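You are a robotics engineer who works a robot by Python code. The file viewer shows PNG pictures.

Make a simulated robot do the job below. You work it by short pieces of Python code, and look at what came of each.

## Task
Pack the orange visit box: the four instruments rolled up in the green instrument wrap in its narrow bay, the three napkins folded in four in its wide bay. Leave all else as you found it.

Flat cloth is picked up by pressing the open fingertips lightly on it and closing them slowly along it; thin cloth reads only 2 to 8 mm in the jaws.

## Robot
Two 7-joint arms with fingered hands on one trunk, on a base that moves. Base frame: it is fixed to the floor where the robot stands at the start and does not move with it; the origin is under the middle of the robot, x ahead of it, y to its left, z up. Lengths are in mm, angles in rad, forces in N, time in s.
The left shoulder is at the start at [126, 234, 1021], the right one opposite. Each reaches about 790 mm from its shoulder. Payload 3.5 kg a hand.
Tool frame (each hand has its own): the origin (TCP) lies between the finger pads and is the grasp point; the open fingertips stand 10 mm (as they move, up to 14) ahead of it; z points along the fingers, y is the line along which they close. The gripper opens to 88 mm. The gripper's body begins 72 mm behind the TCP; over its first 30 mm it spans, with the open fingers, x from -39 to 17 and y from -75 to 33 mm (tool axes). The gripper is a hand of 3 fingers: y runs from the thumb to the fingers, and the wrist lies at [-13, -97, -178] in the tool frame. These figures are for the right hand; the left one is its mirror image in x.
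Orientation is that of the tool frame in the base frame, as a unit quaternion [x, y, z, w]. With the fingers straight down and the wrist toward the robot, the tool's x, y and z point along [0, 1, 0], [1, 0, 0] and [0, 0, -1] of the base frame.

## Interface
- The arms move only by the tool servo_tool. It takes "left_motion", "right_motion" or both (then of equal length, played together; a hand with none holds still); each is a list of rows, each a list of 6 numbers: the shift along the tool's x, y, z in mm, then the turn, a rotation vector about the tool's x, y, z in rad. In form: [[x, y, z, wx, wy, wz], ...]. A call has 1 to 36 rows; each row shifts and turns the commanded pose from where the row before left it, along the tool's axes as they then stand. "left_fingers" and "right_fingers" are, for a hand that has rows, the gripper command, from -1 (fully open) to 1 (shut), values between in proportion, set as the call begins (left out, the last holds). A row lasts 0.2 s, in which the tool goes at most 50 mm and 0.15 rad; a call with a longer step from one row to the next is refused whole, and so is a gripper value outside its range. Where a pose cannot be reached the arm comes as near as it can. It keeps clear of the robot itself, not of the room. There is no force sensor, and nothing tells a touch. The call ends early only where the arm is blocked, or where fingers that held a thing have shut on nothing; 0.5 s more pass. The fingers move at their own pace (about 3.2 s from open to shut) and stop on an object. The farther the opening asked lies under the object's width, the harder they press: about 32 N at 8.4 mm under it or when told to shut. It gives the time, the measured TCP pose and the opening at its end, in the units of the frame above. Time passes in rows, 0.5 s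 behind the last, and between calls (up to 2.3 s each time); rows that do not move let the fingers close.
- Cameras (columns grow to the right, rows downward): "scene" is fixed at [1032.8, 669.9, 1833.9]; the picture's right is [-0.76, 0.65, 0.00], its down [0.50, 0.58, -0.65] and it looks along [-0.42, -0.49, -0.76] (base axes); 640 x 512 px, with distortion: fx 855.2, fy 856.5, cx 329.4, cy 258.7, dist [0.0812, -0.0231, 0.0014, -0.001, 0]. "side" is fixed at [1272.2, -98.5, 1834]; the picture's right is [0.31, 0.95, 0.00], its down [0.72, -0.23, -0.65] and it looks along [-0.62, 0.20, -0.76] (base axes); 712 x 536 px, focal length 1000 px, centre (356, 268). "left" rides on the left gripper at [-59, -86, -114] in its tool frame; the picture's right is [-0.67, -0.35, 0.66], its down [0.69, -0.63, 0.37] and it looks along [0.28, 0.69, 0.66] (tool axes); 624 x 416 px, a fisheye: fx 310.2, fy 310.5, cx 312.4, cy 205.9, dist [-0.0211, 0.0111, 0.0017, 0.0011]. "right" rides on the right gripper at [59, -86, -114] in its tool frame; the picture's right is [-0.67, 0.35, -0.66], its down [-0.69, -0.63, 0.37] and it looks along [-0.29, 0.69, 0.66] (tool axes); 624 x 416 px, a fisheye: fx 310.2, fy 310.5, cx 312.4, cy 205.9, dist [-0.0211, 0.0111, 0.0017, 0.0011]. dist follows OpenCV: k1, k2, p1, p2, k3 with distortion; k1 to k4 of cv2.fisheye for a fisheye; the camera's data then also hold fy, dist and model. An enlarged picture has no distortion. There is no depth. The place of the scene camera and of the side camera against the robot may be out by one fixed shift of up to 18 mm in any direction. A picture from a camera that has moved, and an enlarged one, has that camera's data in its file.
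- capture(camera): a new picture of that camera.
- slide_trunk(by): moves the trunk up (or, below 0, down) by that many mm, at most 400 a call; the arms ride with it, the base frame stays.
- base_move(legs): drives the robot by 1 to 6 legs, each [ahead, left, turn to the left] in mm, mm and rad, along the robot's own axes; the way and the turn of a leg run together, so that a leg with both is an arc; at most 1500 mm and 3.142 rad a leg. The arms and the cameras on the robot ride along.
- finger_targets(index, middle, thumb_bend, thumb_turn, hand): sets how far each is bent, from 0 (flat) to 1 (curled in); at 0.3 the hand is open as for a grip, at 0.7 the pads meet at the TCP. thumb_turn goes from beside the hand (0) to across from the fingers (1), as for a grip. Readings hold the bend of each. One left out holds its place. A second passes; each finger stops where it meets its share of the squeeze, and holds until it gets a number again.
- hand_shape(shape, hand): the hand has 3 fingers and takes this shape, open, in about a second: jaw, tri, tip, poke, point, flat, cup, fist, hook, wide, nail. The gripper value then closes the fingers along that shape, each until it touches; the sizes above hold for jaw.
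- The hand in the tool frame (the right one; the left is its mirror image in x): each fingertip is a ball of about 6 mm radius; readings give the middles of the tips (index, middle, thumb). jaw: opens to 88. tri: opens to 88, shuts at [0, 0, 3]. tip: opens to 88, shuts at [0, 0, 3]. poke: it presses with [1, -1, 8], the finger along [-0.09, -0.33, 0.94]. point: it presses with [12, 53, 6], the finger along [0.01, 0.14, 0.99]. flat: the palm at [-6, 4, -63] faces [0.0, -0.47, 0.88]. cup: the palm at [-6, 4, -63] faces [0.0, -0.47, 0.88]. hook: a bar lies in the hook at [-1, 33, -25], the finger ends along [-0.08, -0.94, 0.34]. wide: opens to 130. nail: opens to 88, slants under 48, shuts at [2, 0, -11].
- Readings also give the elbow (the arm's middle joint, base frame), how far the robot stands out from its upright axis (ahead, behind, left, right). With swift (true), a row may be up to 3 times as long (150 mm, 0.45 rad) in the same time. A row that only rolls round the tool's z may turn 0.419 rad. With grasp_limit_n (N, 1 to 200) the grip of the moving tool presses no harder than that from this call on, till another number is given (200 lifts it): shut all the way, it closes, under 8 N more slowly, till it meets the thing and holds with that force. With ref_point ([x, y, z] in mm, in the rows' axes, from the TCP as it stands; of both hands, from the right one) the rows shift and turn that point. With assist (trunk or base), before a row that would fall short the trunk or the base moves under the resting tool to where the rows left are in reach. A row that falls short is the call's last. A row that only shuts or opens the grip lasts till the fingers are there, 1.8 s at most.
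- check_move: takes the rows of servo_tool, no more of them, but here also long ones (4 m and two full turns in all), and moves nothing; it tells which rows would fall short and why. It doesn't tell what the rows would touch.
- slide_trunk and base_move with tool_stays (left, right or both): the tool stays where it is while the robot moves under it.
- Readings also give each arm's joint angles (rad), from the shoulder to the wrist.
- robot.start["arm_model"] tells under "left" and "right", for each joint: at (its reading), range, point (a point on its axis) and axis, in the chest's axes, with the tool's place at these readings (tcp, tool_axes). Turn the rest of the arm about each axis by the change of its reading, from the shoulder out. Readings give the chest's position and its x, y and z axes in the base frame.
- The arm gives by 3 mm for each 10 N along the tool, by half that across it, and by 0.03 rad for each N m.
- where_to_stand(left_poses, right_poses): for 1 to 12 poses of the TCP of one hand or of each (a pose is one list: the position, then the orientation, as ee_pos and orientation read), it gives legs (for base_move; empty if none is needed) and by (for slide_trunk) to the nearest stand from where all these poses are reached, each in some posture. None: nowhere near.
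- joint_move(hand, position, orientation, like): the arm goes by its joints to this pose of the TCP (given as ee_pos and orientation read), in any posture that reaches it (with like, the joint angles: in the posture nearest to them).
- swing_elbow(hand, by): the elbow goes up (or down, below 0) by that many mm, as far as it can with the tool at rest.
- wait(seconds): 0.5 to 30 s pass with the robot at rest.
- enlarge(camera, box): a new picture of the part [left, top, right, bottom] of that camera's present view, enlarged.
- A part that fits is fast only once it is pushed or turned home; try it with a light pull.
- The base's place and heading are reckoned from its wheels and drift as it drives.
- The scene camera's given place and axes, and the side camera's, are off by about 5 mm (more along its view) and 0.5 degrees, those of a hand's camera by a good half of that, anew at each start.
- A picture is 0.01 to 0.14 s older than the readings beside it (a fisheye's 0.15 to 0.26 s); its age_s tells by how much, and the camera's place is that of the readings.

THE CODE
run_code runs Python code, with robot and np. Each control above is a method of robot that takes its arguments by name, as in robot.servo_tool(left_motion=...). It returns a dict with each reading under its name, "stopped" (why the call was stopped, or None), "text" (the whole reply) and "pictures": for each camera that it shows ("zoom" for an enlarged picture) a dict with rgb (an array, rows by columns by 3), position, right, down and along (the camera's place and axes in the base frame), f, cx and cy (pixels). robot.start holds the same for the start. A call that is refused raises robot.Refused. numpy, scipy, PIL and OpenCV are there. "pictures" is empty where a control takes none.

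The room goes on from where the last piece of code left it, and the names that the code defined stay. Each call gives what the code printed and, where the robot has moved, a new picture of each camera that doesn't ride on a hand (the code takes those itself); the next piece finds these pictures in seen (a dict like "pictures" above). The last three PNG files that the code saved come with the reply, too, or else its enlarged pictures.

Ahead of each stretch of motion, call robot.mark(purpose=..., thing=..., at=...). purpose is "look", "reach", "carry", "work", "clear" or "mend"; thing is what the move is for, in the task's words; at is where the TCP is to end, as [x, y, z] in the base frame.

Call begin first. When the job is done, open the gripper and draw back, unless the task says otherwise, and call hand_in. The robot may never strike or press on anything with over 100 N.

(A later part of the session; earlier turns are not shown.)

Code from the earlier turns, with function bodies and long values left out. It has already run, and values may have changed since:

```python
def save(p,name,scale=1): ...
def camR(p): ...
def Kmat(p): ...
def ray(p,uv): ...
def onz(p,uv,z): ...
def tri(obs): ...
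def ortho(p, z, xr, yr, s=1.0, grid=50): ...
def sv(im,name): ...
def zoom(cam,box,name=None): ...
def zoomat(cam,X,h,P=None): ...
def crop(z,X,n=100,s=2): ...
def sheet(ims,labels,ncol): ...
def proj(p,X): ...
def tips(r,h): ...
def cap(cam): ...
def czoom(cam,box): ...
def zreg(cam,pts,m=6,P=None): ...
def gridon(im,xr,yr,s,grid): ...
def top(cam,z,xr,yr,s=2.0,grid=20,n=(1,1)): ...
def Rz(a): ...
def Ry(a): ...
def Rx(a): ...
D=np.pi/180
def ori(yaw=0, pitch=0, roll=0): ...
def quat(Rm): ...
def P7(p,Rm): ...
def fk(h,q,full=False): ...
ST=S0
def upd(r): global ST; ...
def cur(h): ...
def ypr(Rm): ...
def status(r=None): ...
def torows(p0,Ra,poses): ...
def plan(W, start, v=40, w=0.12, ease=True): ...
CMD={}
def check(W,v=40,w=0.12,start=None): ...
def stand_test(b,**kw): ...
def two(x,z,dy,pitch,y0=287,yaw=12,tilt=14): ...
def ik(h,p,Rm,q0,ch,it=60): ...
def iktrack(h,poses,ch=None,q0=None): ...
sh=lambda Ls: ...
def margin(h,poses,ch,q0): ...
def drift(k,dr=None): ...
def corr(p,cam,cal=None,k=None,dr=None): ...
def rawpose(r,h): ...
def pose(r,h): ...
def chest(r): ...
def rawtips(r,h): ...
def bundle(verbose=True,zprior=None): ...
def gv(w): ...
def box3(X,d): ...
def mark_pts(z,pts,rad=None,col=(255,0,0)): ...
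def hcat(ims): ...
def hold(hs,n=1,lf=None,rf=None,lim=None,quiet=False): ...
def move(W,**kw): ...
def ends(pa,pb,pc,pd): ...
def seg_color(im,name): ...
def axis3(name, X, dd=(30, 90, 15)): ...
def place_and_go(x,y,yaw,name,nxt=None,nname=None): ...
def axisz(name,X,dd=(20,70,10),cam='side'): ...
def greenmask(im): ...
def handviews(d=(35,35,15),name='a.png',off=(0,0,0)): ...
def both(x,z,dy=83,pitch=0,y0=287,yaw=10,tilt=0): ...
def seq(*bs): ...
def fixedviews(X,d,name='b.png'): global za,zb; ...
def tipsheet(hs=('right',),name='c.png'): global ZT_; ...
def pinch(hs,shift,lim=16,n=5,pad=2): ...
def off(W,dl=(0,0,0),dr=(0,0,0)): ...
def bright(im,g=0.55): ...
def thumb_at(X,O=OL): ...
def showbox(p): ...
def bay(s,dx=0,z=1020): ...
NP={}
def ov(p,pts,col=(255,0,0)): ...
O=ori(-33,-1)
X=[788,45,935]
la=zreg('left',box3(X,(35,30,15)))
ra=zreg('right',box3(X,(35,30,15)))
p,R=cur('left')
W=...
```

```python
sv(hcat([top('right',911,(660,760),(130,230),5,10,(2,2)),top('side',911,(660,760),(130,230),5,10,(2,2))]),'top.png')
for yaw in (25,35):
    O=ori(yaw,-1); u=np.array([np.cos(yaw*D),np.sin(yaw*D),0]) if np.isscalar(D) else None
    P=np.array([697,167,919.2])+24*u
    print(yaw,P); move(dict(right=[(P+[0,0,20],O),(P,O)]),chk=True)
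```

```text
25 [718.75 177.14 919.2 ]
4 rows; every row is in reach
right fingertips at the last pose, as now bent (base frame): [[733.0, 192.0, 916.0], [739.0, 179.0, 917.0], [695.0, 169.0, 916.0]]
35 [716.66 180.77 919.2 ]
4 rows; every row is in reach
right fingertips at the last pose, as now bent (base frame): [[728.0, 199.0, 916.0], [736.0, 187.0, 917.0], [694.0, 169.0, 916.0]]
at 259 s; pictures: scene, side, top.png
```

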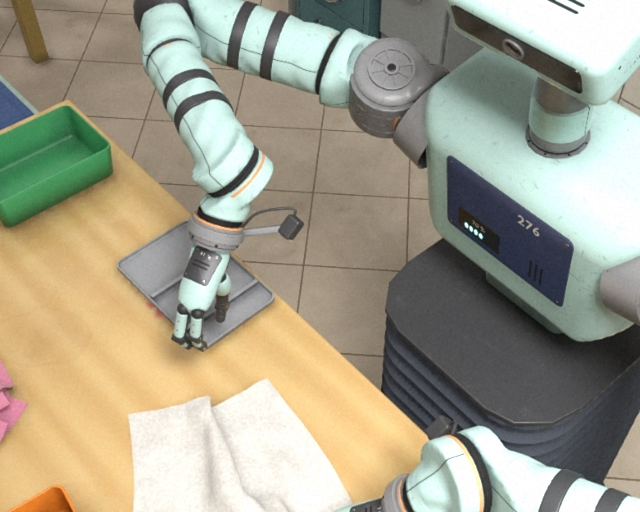

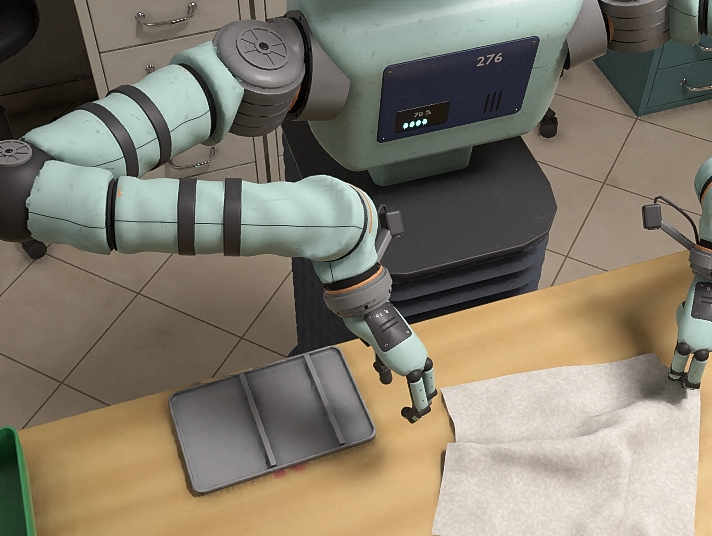

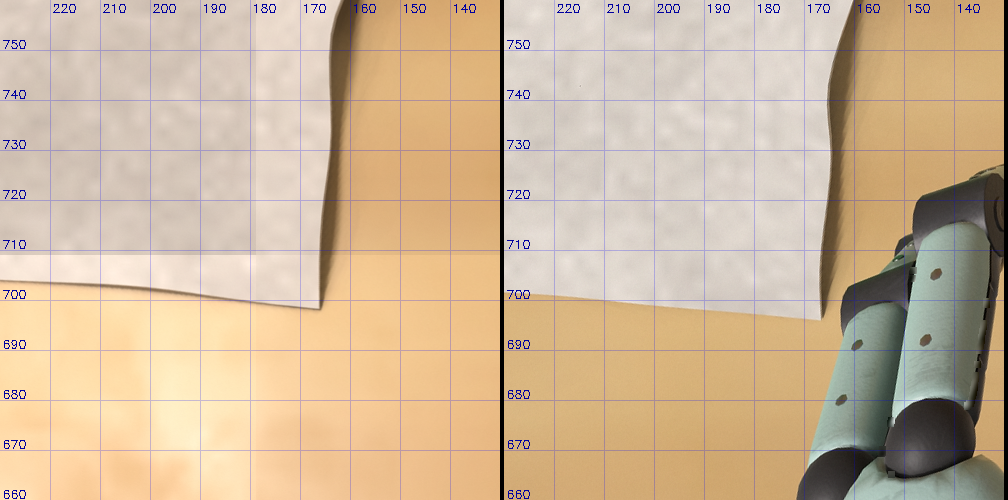

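```python
def uvec(yaw): return np.array([np.cos(np.radians(yaw)),np.sin(np.radians(yaw)),0.])
robot.mark(purpose='reach',thing='white napkin, near-right corner',at=[720,182,920])
OR=ori(35,-0.7); P=np.array([697.5,166,919.2])+27*uvec(35)
move(dict(right=[(P+[0,-8,28],ori(33,-0.7)),(P+[0,0,8],OR),(P,OR)]),v=[25,12,4])
X=P.copy()
ra0=zreg('right',box3(X,(28,25,8)))
hold(['right'],1,rf=gv(13),lim=8)
ra=zreg('right',box3(X,(28,25,8))); za=zreg('scene',box3(X,(28,25,8)))
sv(hcat([ra0['rgb'],ra['rgb'],za['rgb']]),'a.png')
```

```text
right 8 rows -> [719.9, 182.2, 920.8] [35.3, -0.7, -0.1] err [0.3, 0.7, 1.6] w 29.9 bend [0.55, 0.56, 0.56, 1.0] elb [600.0, -166.0, 1139.0]
["right joints allow a turn about the tool's z of: [6.109, -0.524]"]
right grip [720.3, 181.7, 919.7] w 11.2 bend [0.7, 0.66, 0.65, 1.0] tips [[5.2, 7.1, 1.8], [-8.9, 11.1, 3.2], [1.1, -6.9, 0.7]] t 262.2 None
at 262 s; pictures: scene, side, a.png
```

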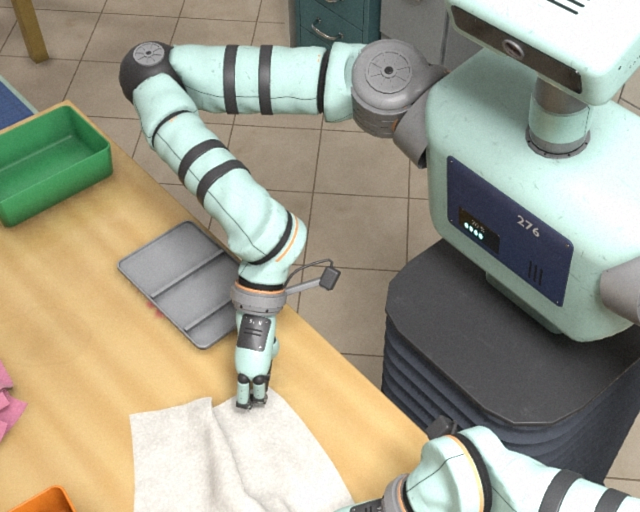

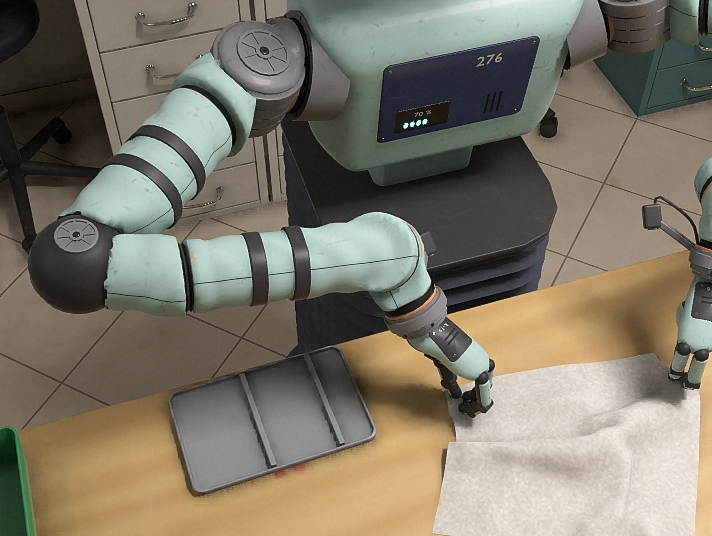

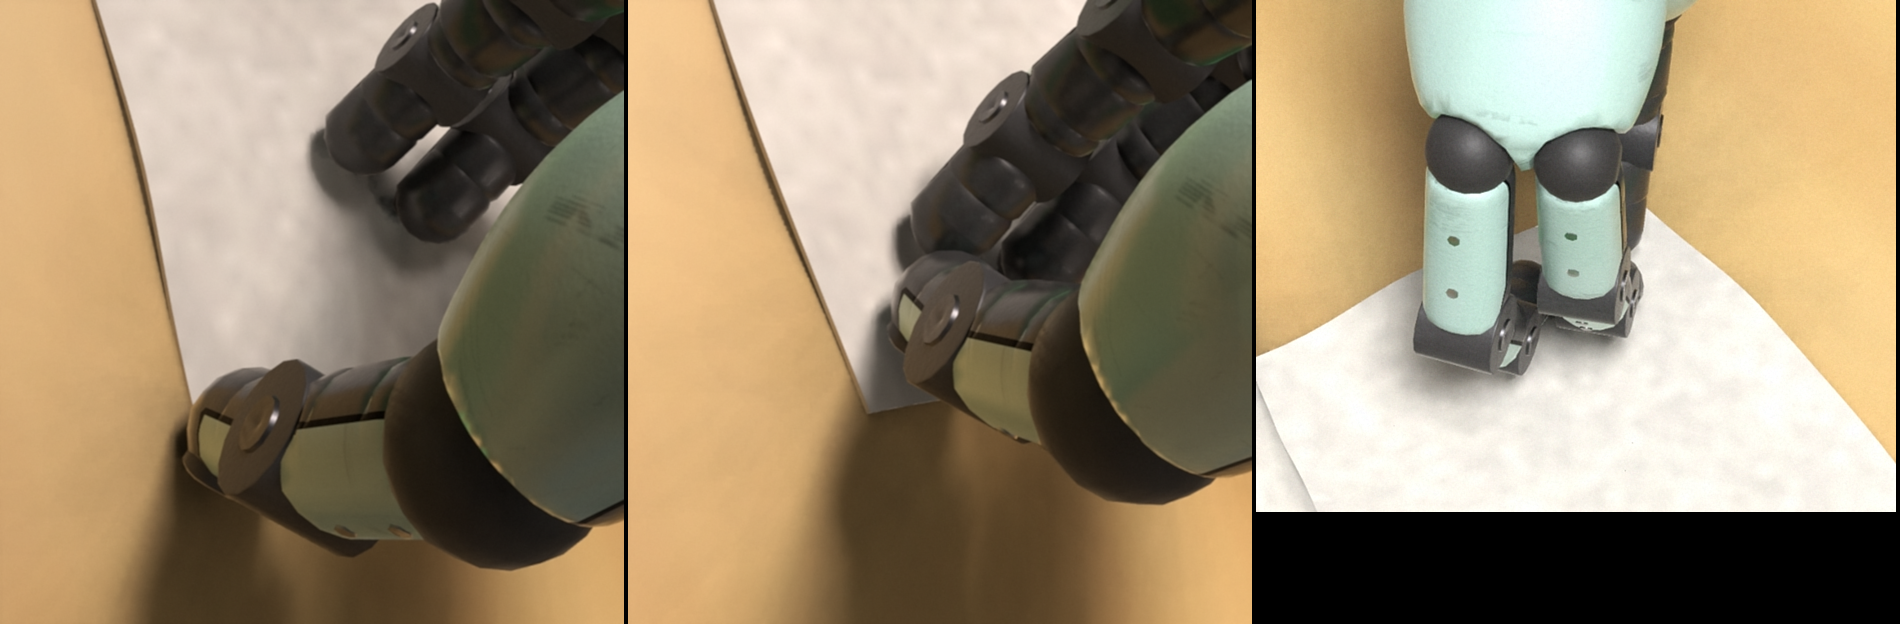

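```python
C=onz(ra,(868-628,412),911)[0]; print(C)
robot.mark(purpose='mend',thing='white napkin, near-right corner',at=[723,184,918])
OR=ori(35,1.0); P=np.array([C[0],C[1],917.5])+27*uvec(35)
move(dict(right=[(P+[0,0,6.5],OR)]),v=4,usecmd=True)
hold(['right'],1,rf=gv(29))
move(dict(right=[(P,OR)]),v=4,usecmd=True)
X=P.copy()
ra0=zreg('right',box3(X,(28,25,8)))
hold(['right'],1,rf=gv(13),lim=9)
ra=zreg('right',box3(X,(28,25,8))); za=zreg('scene',box3(X,(28,25,8)))
sv(hcat([ra0['rgb'],ra['rgb'],za['rgb']]),'a.png')
```

```text
[703.92 170.2  911.  ]
right 4 rows -> [720.1, 181.8, 920.5] [35.1, -0.8, -0.1] err [-5.9, -3.9, -3.5] w 10.9 bend [0.65, 0.64, 0.65, 1.0] elb [600.0, -166.0, 1139.0]
STOPPED stopped in row 1 (right hand): the held thing left the tool; the commanded pose is now the measured one
Traceback (most recent call last):
  File "code127", line 4, in <module>
    move(dict(right=[(P+[0,0,6.5],OR)]),v=4,usecmd=True)
    ~~~~^^^^^^^^^^^^^^^^^^^^^^^^^^^^^^^^^^^^^^^^^^^^^^^^
  File "code23", line 6, in move
    kw.setdefault('usecmd',False); return _move(W,**kw)
                                          ~~~~~^^^^^^^^
  File "code17", line 21, in move
    if r['stopped']: print('STOPPED',r['stopped']); raise RuntimeError(r['stopped'])
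                                                    ^^^^^^^^^^^^^^^^^^^^^^^^^^^^^^^^
RuntimeError: stopped in row 1 (right hand): the held thing left the tool; the commanded pose is now the measured one
at 263 s; pictures: scene, side
```

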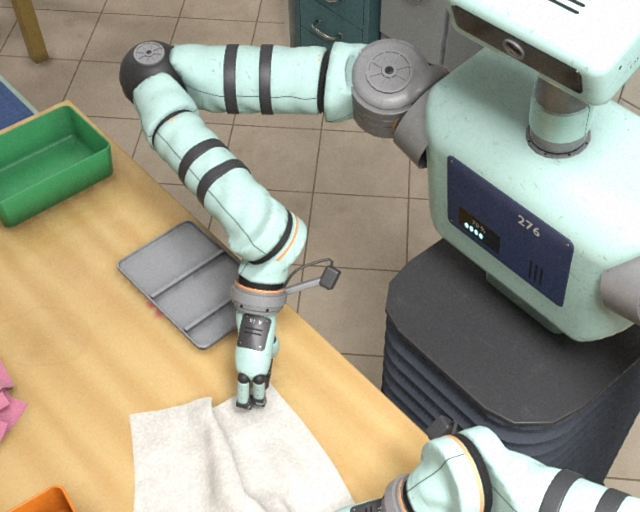

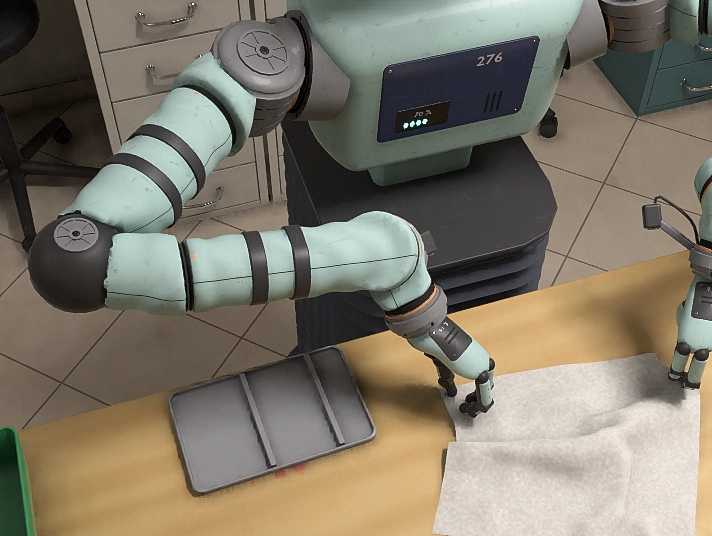

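```python
CMD.pop('right',None)
move(dict(right=[(P+[0,0,7],OR)]),v=3,rf=gv(29),pad=1)
X=P.copy()
ra0=zreg('right',box3(X,(32,30,8))); za=zreg('scene',box3(X,(32,30,8)))
sv(hcat([ov(ra0,[[C[0],C[1],911]]),ov(za,[[C[0],C[1],911]])]),'a.png')
```

```text
right 5 rows -> [726.2, 185.1, 924.3] [35.1, 1.0, 0.1] err [0.2, -0.6, -0.2] w 30.3 bend [0.57, 0.57, 0.56, 1.0] elb [606.0, -160.0, 1143.0]
["right joints allow a turn about the tool's z of: [6.109, -0.524]"]
at 264 s; pictures: scene, side, a.png
```

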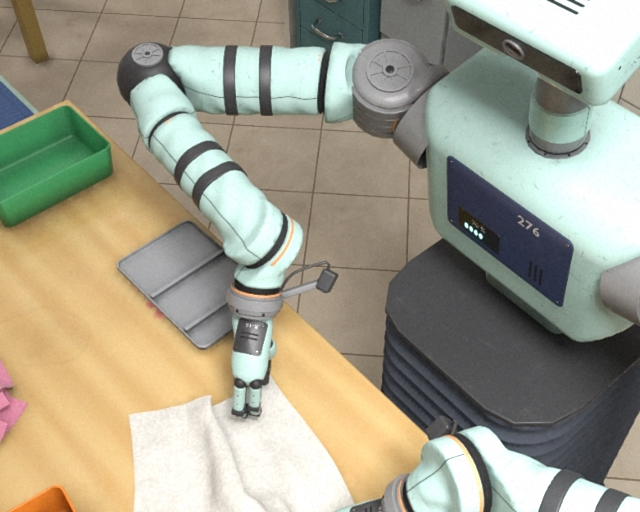

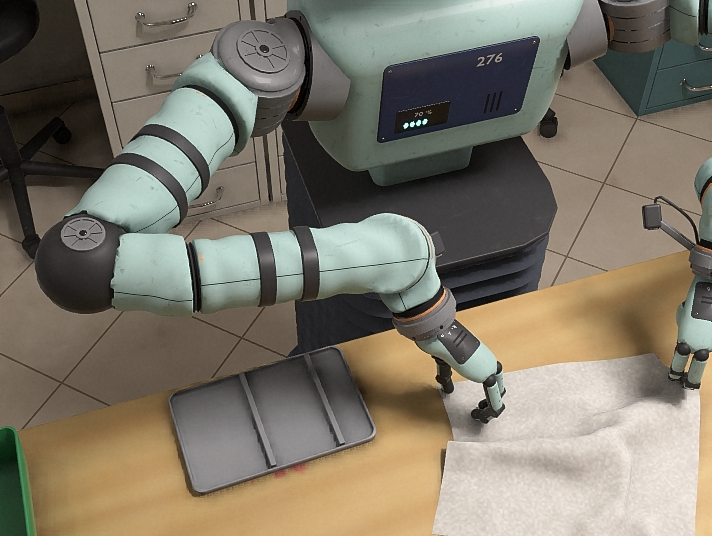

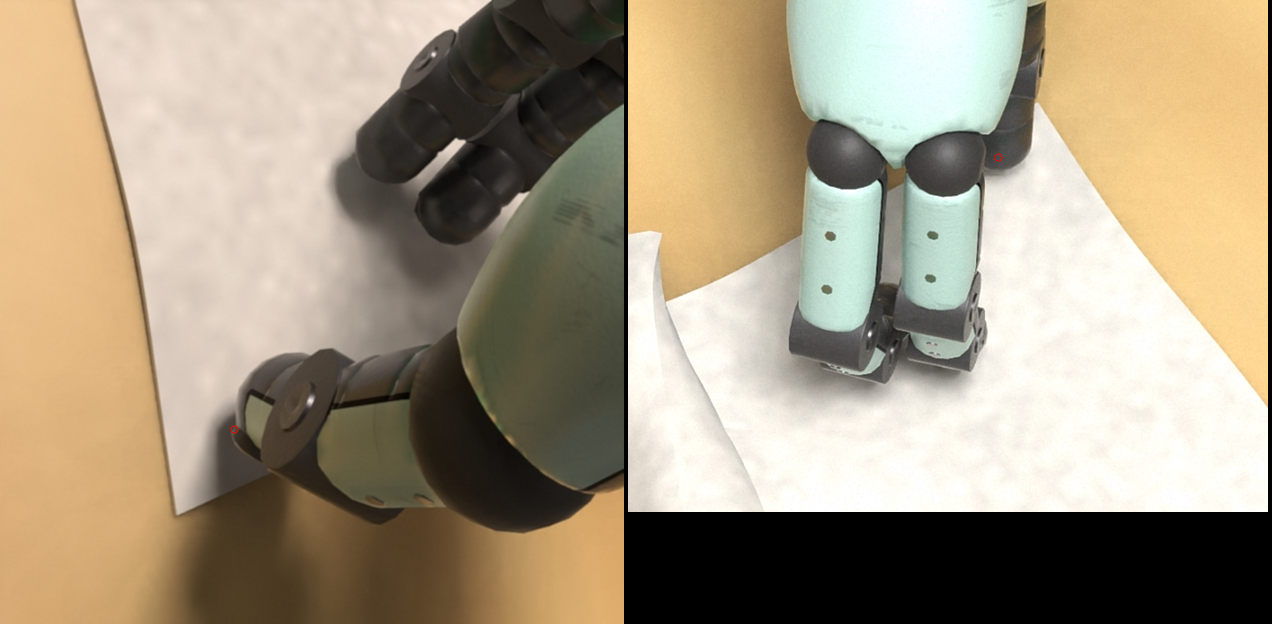

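```python
C=onz(ra0,(176,515),911)[0]; print(C)
P=np.array([C[0],C[1],917.5])+28*uvec(37); OR=ori(37,1.0)
move(dict(right=[(P+[0,0,7],OR),(P,OR)]),v=[8,4])
X=P.copy()
ra0=zreg('right',box3(X,(28,25,8)))
hold(['right'],1,rf=gv(13),lim=9)
ra=zreg('right',box3(X,(28,25,8))); za=zreg('scene',box3(X,(28,25,8)))
sv(hcat([ra0['rgb'],ra['rgb'],za['rgb']]),'a.png')
```

```text
[692.73 163.75 911.  ]
right 5 rows -> [714.8, 181.5, 920.4] [37.0, 0.7, 0.1] err [-0.2, 0.9, 2.9] w 30.3 bend [0.57, 0.57, 0.56, 1.0] elb [600.0, -166.0, 1141.0]
["right joints allow a turn about the tool's z of: [6.109, -0.349]"]
right grip [715.0, 181.6, 920.0] w 10.5 bend [0.67, 0.66, 0.66, 1.0] tips [[4.3, 10.2, 3.1], [-8.9, 10.7, 2.4], [0.0, -8.9, 1.6]] t 266.5 None
at 267 s; pictures: scene, side, a.png
```

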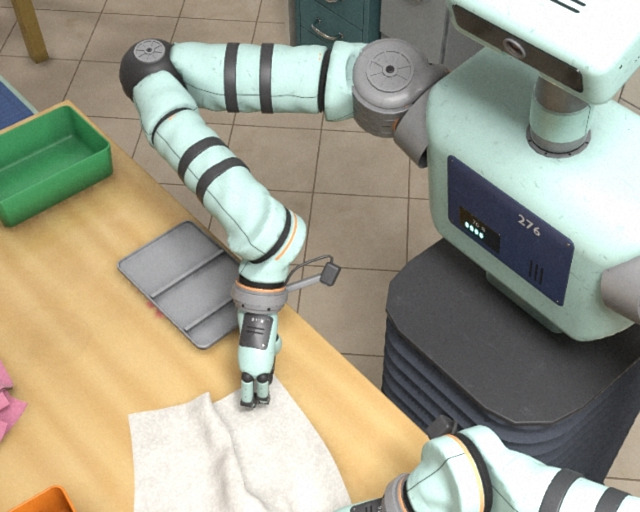

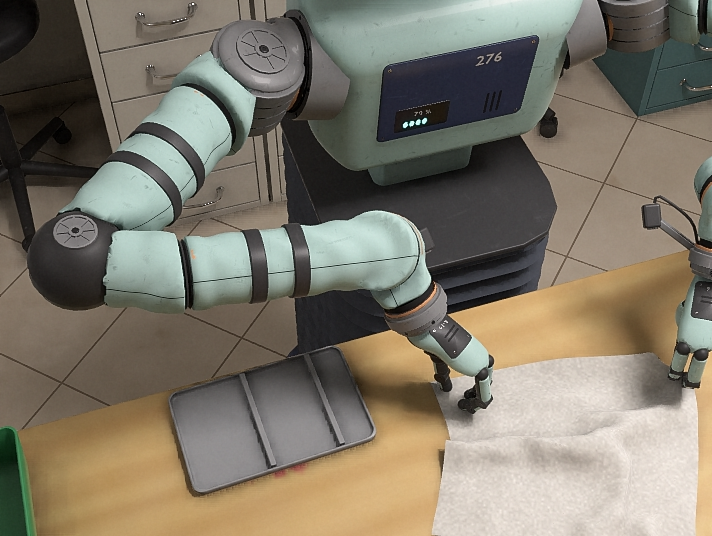

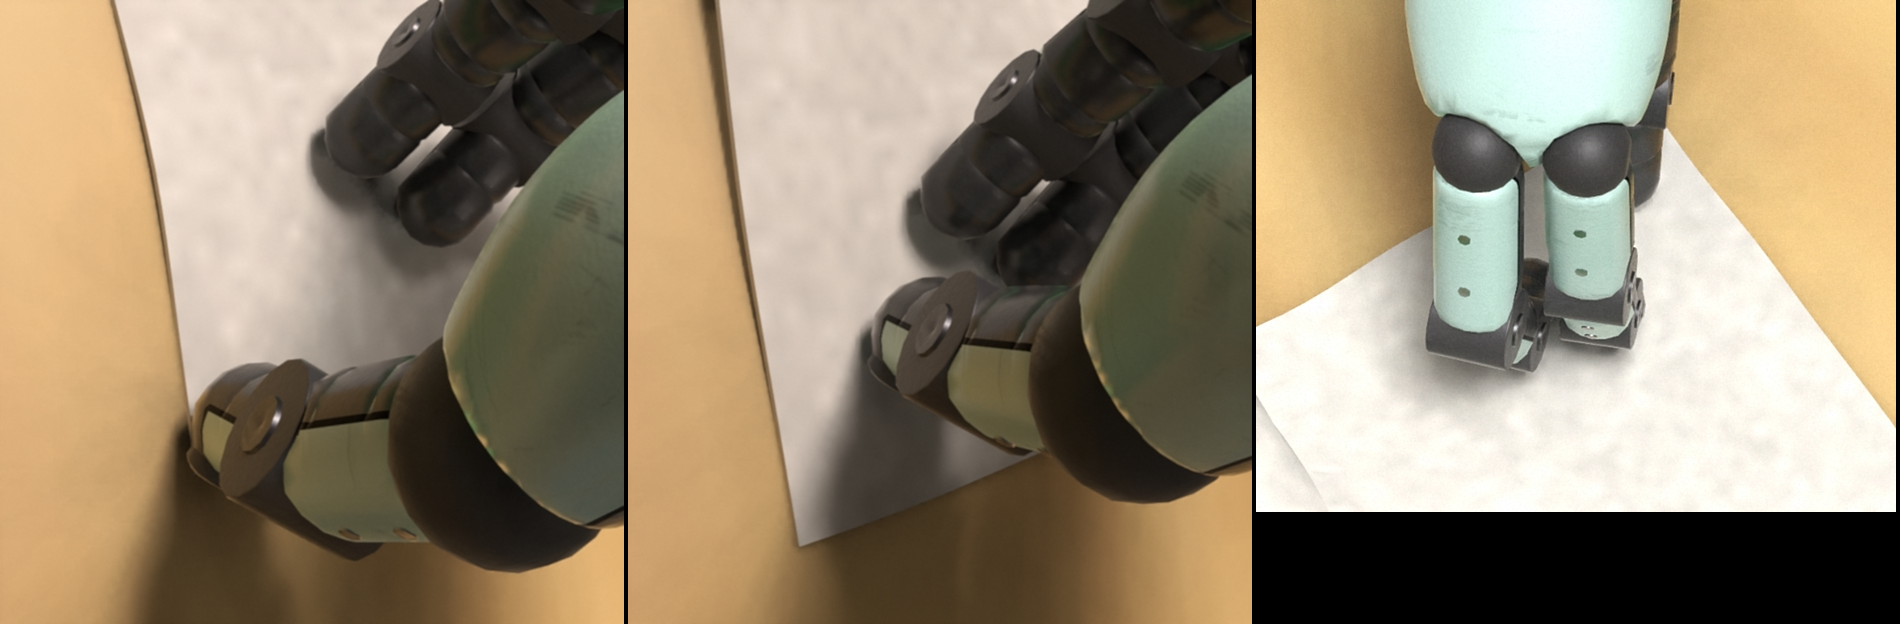

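```python
hold(['right'],1,rf=gv(30),lim=14)
ra0=zreg('right',box3(X,(28,25,8)))
OR=ori(37,-0.1); P[2]=915.5
move(dict(right=[(P,OR)]),v=4,usecmd=True)
p,R=cur('right'); print([np.round(R.T@(t-p),1) for t in tips(ST,'right')])
hold(['right'],1,rf=gv(19),lim=14)
ra=zreg('right',box3(X,(28,25,8))); za=zreg('scene',box3(X,(28,25,8)))
sv(hcat([ra0['rgb'],ra['rgb'],za['rgb']]),'a.png')
```

```text
right grip [715.3, 182.4, 920.8] w 29.2 bend [0.56, 0.57, 0.56, 1.0] tips [[4.5, 20.8, 3.6], [-8.8, 20.3, 3.2], [0.2, -21.8, 3.5]] t 269.1 None
right 1 rows -> [715.2, 182.4, 920.4] [37.2, -0.4, -0.1] err [0.2, 1.8, 4.9] w 28.9 bend [0.57, 0.57, 0.56, 1.0] elb [598.0, -168.0, 1140.0]
["right joints allow a turn about the tool's z of: [6.109, -0.524]"]
[array([ 5.1, 20.8,  4.1]), array([-8.8, 20.3,  3.2]), array([  0.2, -21.8,   3.5])]
right grip [715.5, 181.4, 921.0] w 21.4 bend [0.57, 0.58, 0.59, 1.0] tips [[5.0, 18.9, 4.4], [-10.2, 18.3, 4.5], [0.3, -20.0, 3.3]] t 271.8 stopped in row 1 (right hand): the held thing left the tool; the commanded pose is now the measured one
at 272 s; pictures: scene, side, a.png
```

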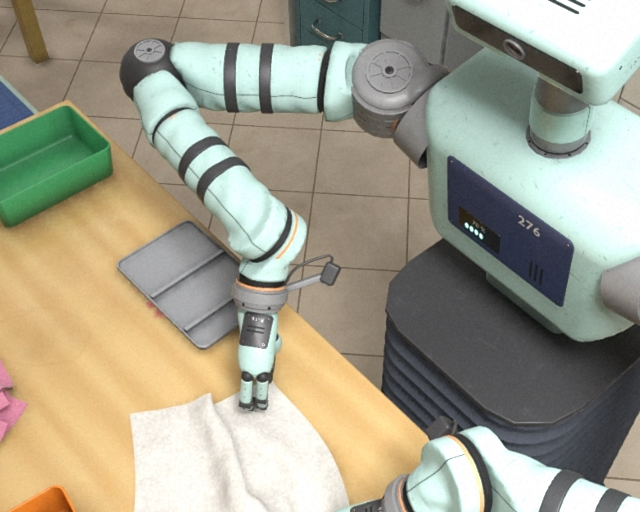

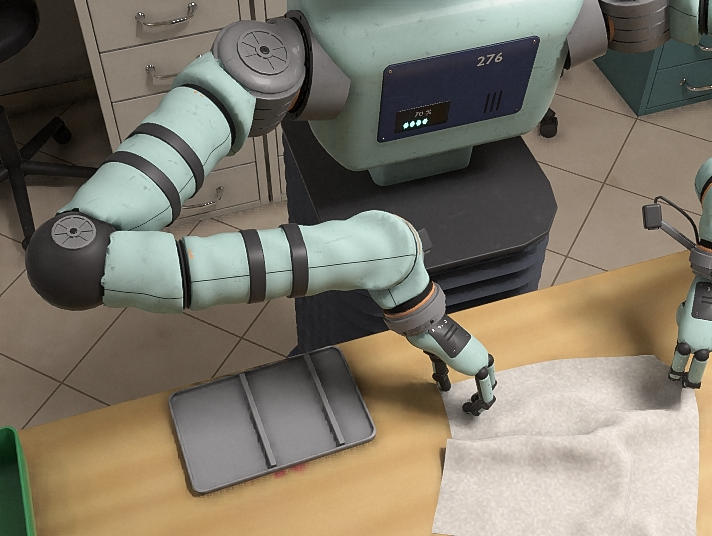

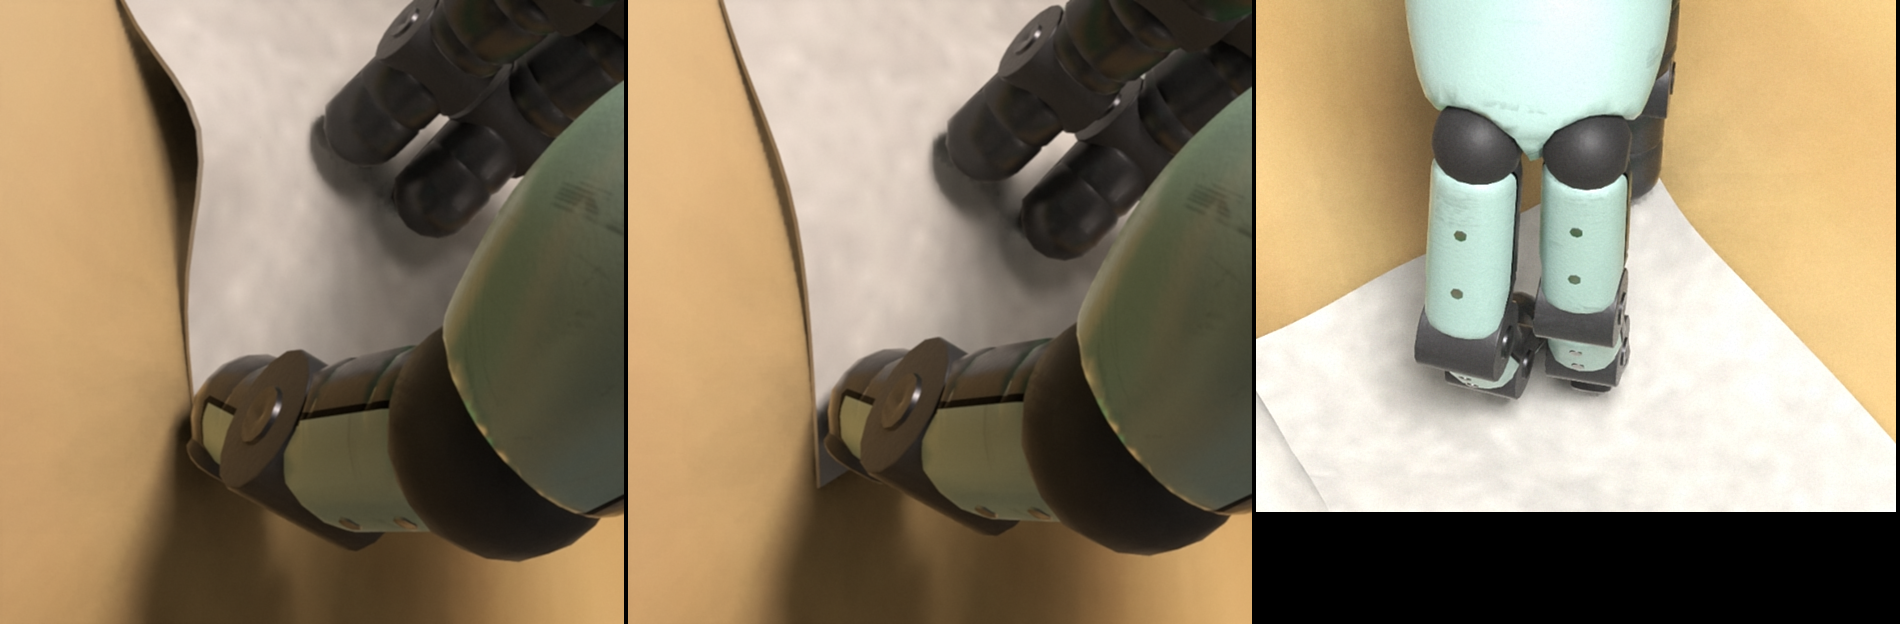

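```python
CMD.pop('right',None)
C=onz(ra,(819-628,487),911)[0]; print(C)
u=uvec(37); OR=ori(37,-4.5)
P=np.array([C[0],C[1],0])+(8+26.5)*u
# thumb is 26.5 behind the TCP: at pitch -4.5 it is 2.1 mm lower
move(dict(right=[(P+[0,0,926.5],OR)]),v=3,rf=gv(40),lim=8,pad=1)
move(dict(right=[(P+[0,0,921.3],OR),(P+14*u+[0,0,921.3],OR)]),v=4,usecmd=True)
X=P+14*u+[0,0,918]
ra=zreg('right',box3(X,(36,32,8))); za=zreg('scene',box3(X,(36,32,8)))
sv(hcat([ra['rgb'],za['rgb']]),'a.png')
```

```text
[690.29 163.04 911.  ]
right 5 rows -> [716.9, 184.1, 925.0] [37.1, -4.0, 0.2] err [-0.9, 0.3, -1.5] w 41.1 bend [0.52, 0.52, 0.5, 1.0] elb [593.0, -173.0, 1137.0]
["right joints allow a turn about the tool's z of: [6.109, -0.524]"]
right 6 rows -> [727.6, 192.1, 922.2] [37.0, -3.5, 0.1] err [-1.4, -0.1, 0.9] w 37.1 bend [0.55, 0.54, 0.53, 1.0] elb [602.0, -164.0, 1133.0]
["right joints allow a turn about the tool's z of: [6.109, -0.524]"]
at 276 s; pictures: scene, side, a.png
```

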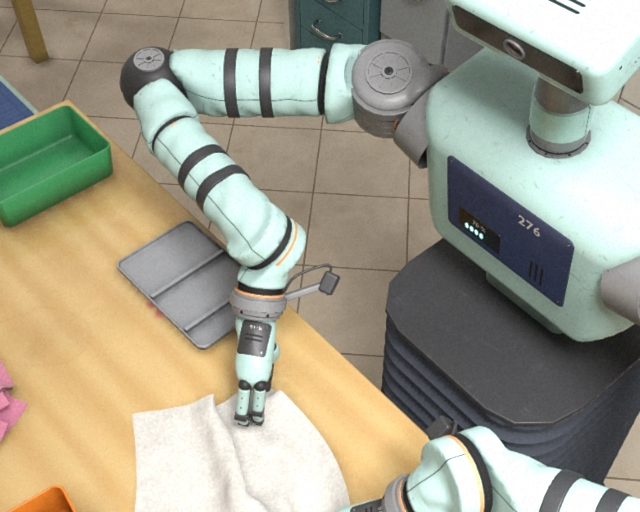

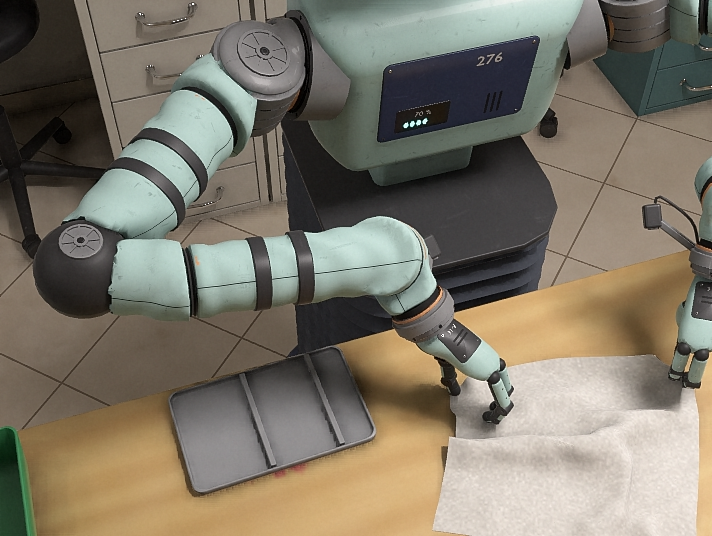

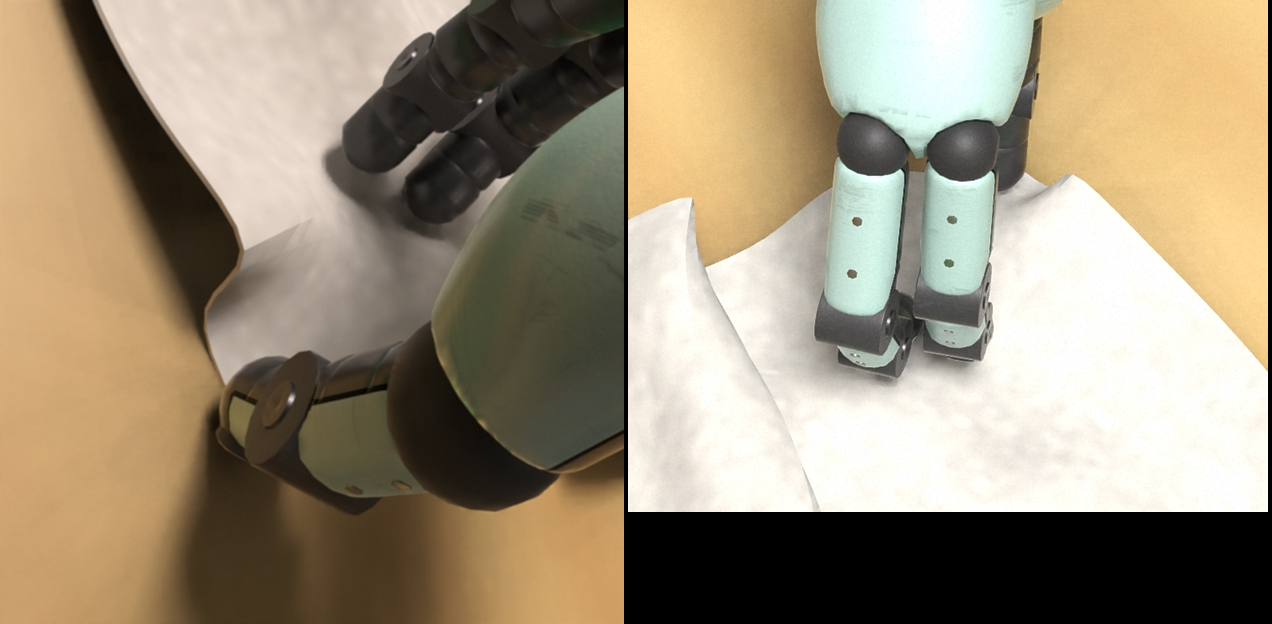

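```python
OR=ori(37,-0.8)
move(dict(right=[(P+14*u+[0,0,919.0],OR)]),v=4,usecmd=True)
hold(['right'],1,rf=1,lim=8)
ra=zreg('right',box3(X,(30,28,8))); za=zreg('scene',box3(X,(30,28,8))); zb=zreg('side',box3(X,(30,28,8)))
sv(hcat([ra['rgb'],za['rgb'],zb['rgb']]),'a.png')
```

```text
right 1 rows -> [729.5, 193.3, 920.7] [37.2, -0.4, -0.1] err [0.5, 1.1, 1.7] w 41.8 bend [0.52, 0.52, 0.51, 1.0] elb [608.0, -157.0, 1138.0]
["right joints allow a turn about the tool's z of: [6.109, -0.524]"]
right grip [727.9, 193.2, 920.8] w 0.0 bend [0.71, 0.72, 0.66, 1.0] tips [[1.9, 0.0, 2.5], [-10.2, -0.7, 3.1], [-1.3, -10.7, 2.4]] t 279.5 None
at 280 s; pictures: scene, side, a.png
```

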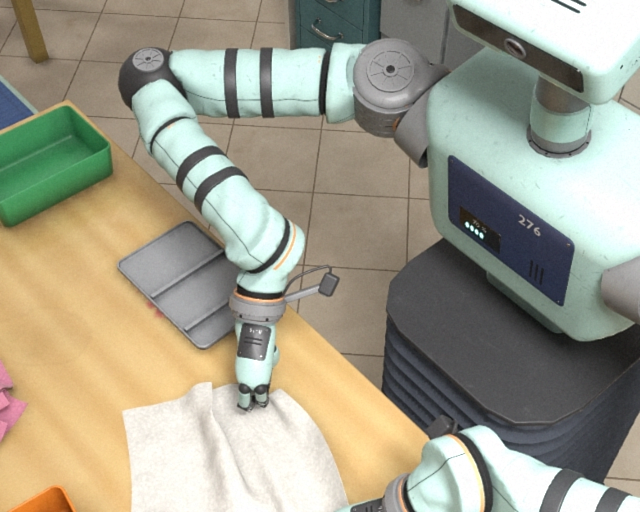

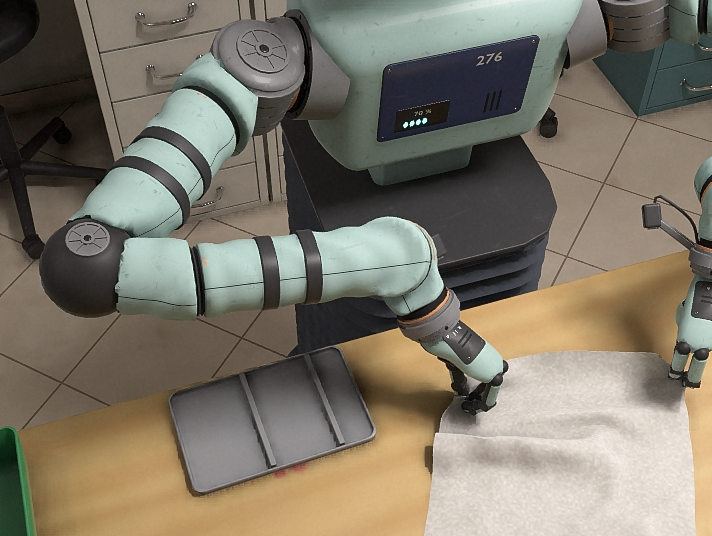

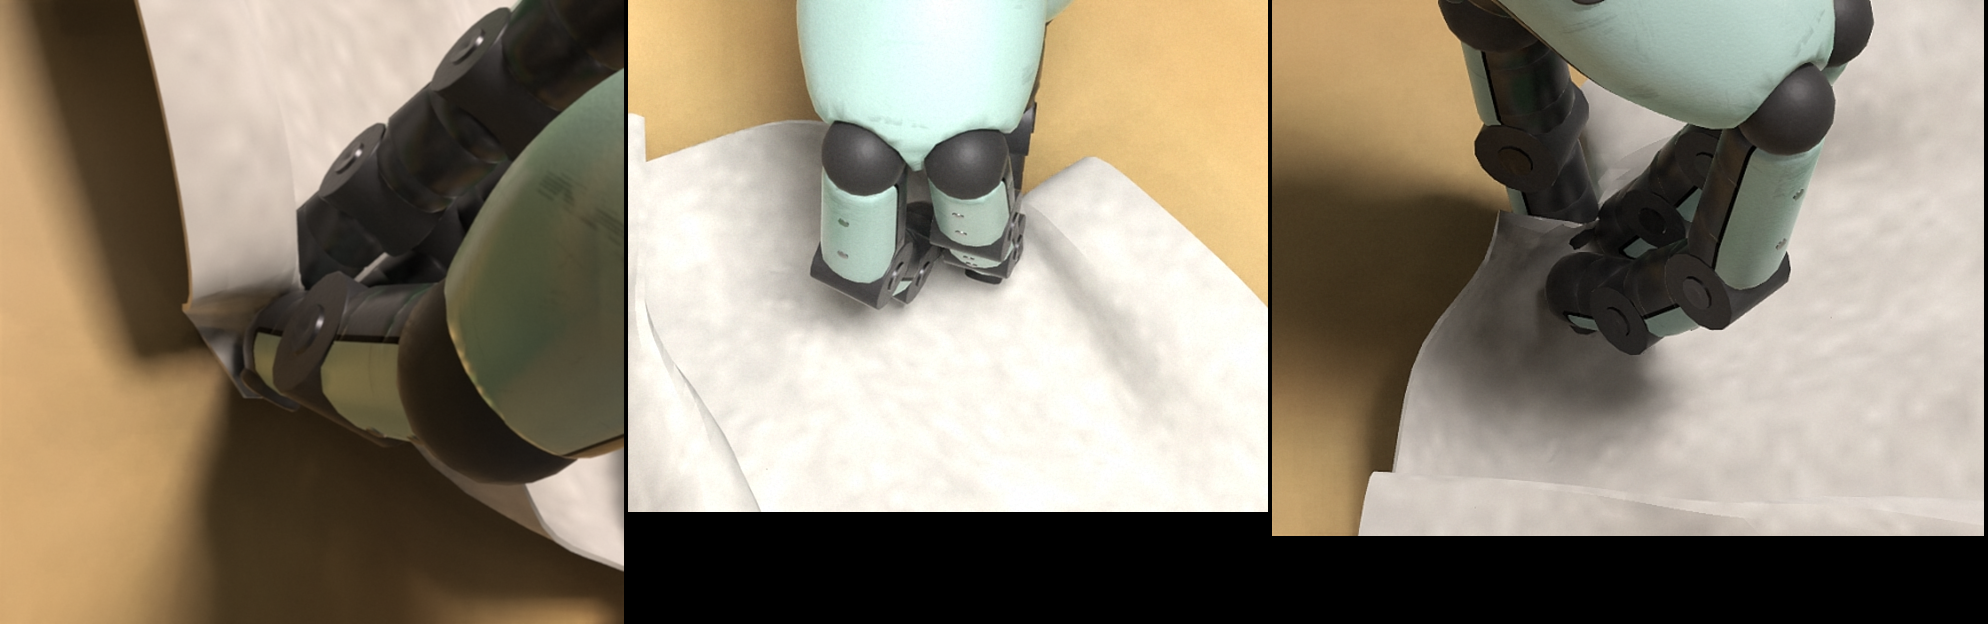

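```python
robot.mark(purpose='work',thing='white napkin, first fold',at=[750,170,1190])
move(dict(right=[(P+14*u+[0,0,930.0],OR),(P+14*u+[8,-6,952.0],OR)]),v=9,usecmd=True)
X=cur('right')[0]
ra=zreg('right',box3(X,(30,28,8))); za=zreg('scene',box3(X,(30,28,8))); zb=zreg('side',box3(X,(30,28,8)))
sv(hcat([ra['rgb'],za['rgb'],zb['rgb']]),'a.png')
p,R=cur('right'); print([np.round(R.T@(t-p),1) for t in tips(ST,'right')])
```

```text
right 5 rows -> [736.9, 186.5, 950.2] [37.2, -0.7, -0.1] err [-0.1, 0.3, -1.8] w 0.0 bend [0.71, 0.71, 0.68, 1.0] elb [602.0, -163.0, 1157.0]
["right joints allow a turn about the tool's z of: [6.109, -0.349]"]
[array([1.9, 0. , 2.5]), array([-11.1,  -1.1,   4.2]), array([ -1.3, -10.7,   2.4])]
at 281 s; pictures: scene, side, a.png
```

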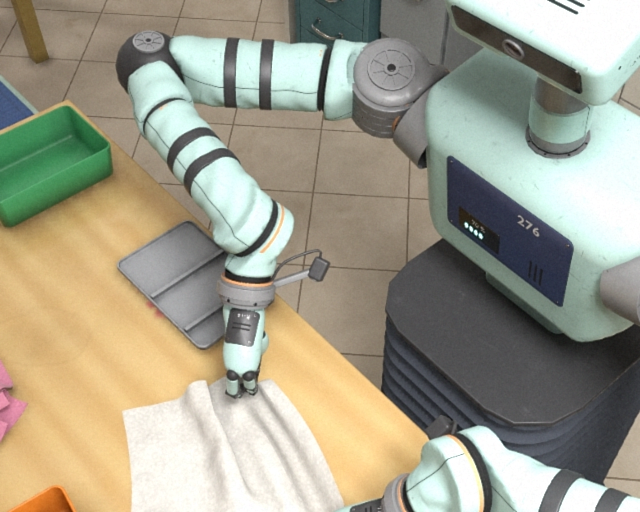

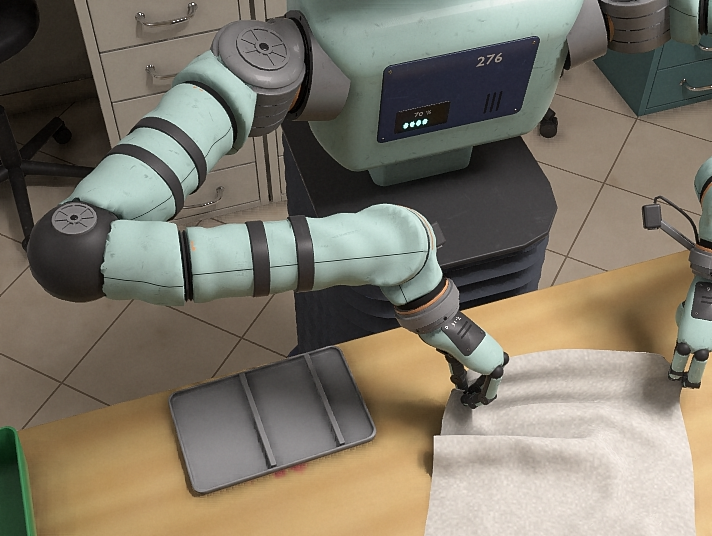

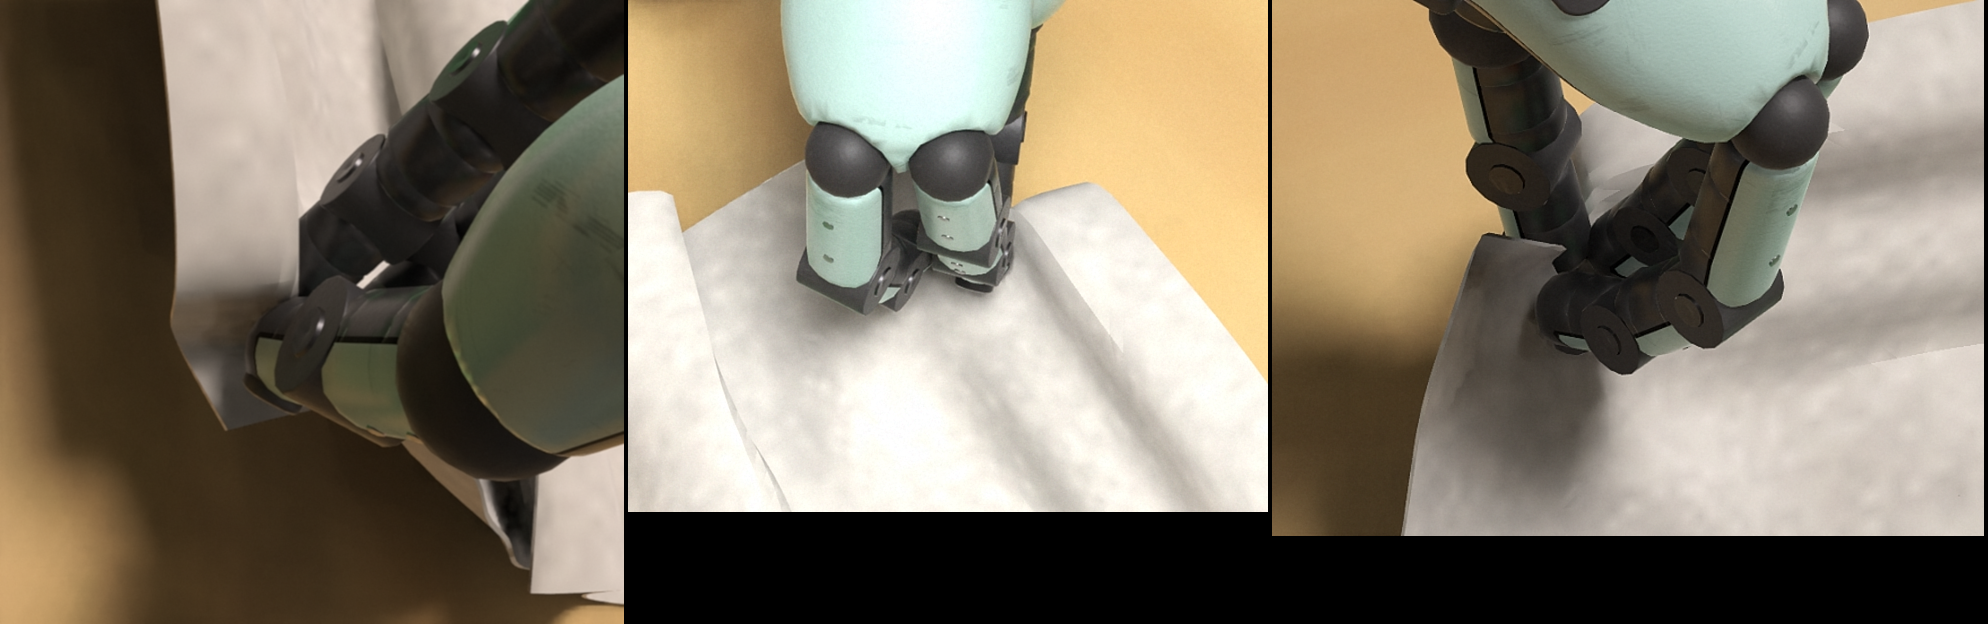

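```python
def two(x,z,pitch=0,yc=300,d=234,yl=-30,yr=30,dxl=0,dzl=0):
    # pitch about the base y axis
    return dict(left=[(np.array([x+dxl,yc+d/2,z+dzl],float),Ry(np.radians(pitch))@ori(yl,0))],right=[(np.array([x,yc-d/2,z],float),Ry(np.radians(pitch))@ori(yr,0))])
def cat(*Ws):
    return {h:sum([W[h] for W in Ws],[]) for h in Ws[0]}
print(np.round(Ry(np.radians(10))@ori(0,0),3)); print(np.round(ori(0,10),3))
```

```text
[[ 0.    0.98 -0.17]
 [ 1.    0.    0.  ]
 [ 0.   -0.17 -0.98]]
[[ 0.    0.98 -0.17]
 [ 1.    0.    0.  ]
 [ 0.   -0.17 -0.98]]
at 281 s; pictures: none, as the robot has not moved
```

```python
W=cat(two(775,1010,-3),two(800,1110,-12),two(770,1200,-22))
move(W,chk=True)
W2=cat(W,two(715,1180,-22),two(765,1150,-18),two(920,1020,0),two(800,985,0),two(768,925,0))
move(W2,chk=True)
```

```text
8 rows; every row is in reach
left fingertips at the last pose, as now bent (base frame): [[770.0, 410.0, 1199.0], [776.0, 423.0, 1201.0], [761.0, 420.0, 1196.0]]
right fingertips at the last pose, as now bent (base frame): [[765.0, 186.0, 1197.0], [772.0, 173.0, 1198.0], [759.0, 177.0, 1194.0]]
22 rows; every row is in reach
left fingertips at the last pose, as now bent (base frame): [[767.0, 410.0, 922.0], [774.0, 424.0, 922.0], [758.0, 420.0, 923.0]]
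right fingertips at the last pose, as now bent (base frame): [[762.0, 186.0, 923.0], [768.0, 173.0, 921.0], [754.0, 177.0, 922.0]]
at 281 s; pictures: scene, side
```

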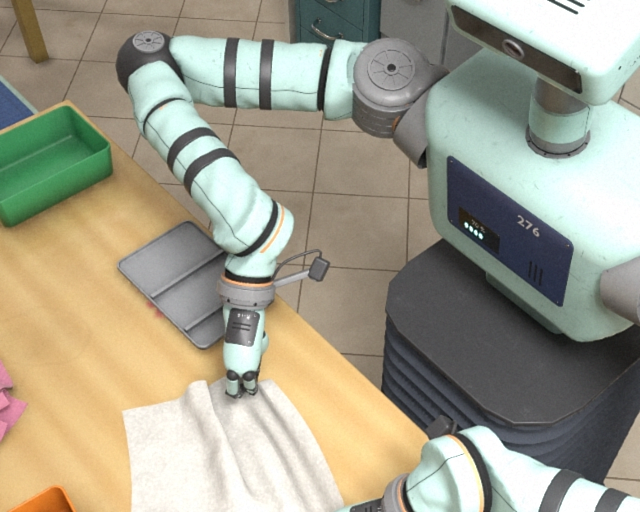

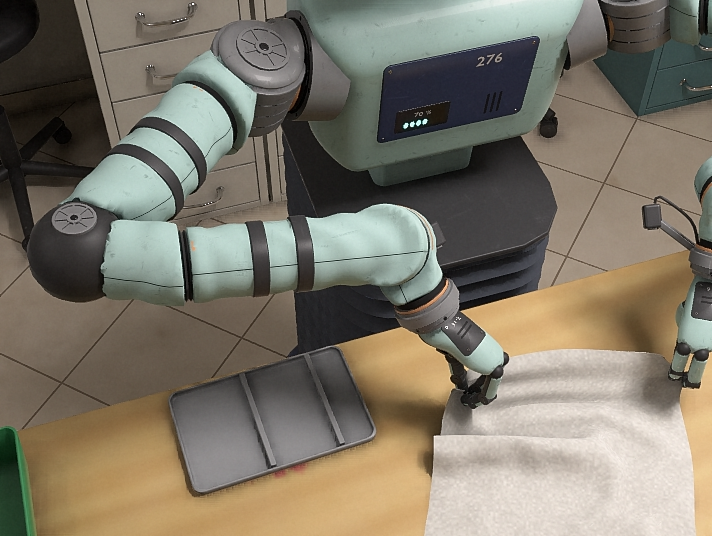

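```python
W=cat(two(775,1010,-3,yc=290,d=230),two(795,1110,-12,yc=277,d=232),two(745,1200,-22,yc=265,d=232))
move(W,v=22)
fixedviews([745,265,1050],(40,150,150),'fx.png')
sv(hcat([cap('left')['rgb'],cap('right')['rgb']]),'hands.png')
```

```text
left 14 rows -> [745.3, 380.2, 1199.7] [-31.8, -18.8, 11.5] err [0.3, -0.8, -0.3] w 5.4 bend [0.71, 0.71, 0.68, 1.0] elb [535.0, 720.0, 1317.0]
right 14 rows -> [744.8, 148.9, 1200.3] [31.8, -19.0, -11.5] err [-0.2, -0.1, 0.3] w 0.0 bend [0.71, 0.72, 0.68, 1.0] elb [539.0, -181.0, 1269.0]
["left joints allow a turn about the tool's z of: [1.745, -1.396]", "right joints allow a turn about the tool's z of: [6.283, -0.175]"]
at 287 s; pictures: scene, side, fx.png, hands.png
```

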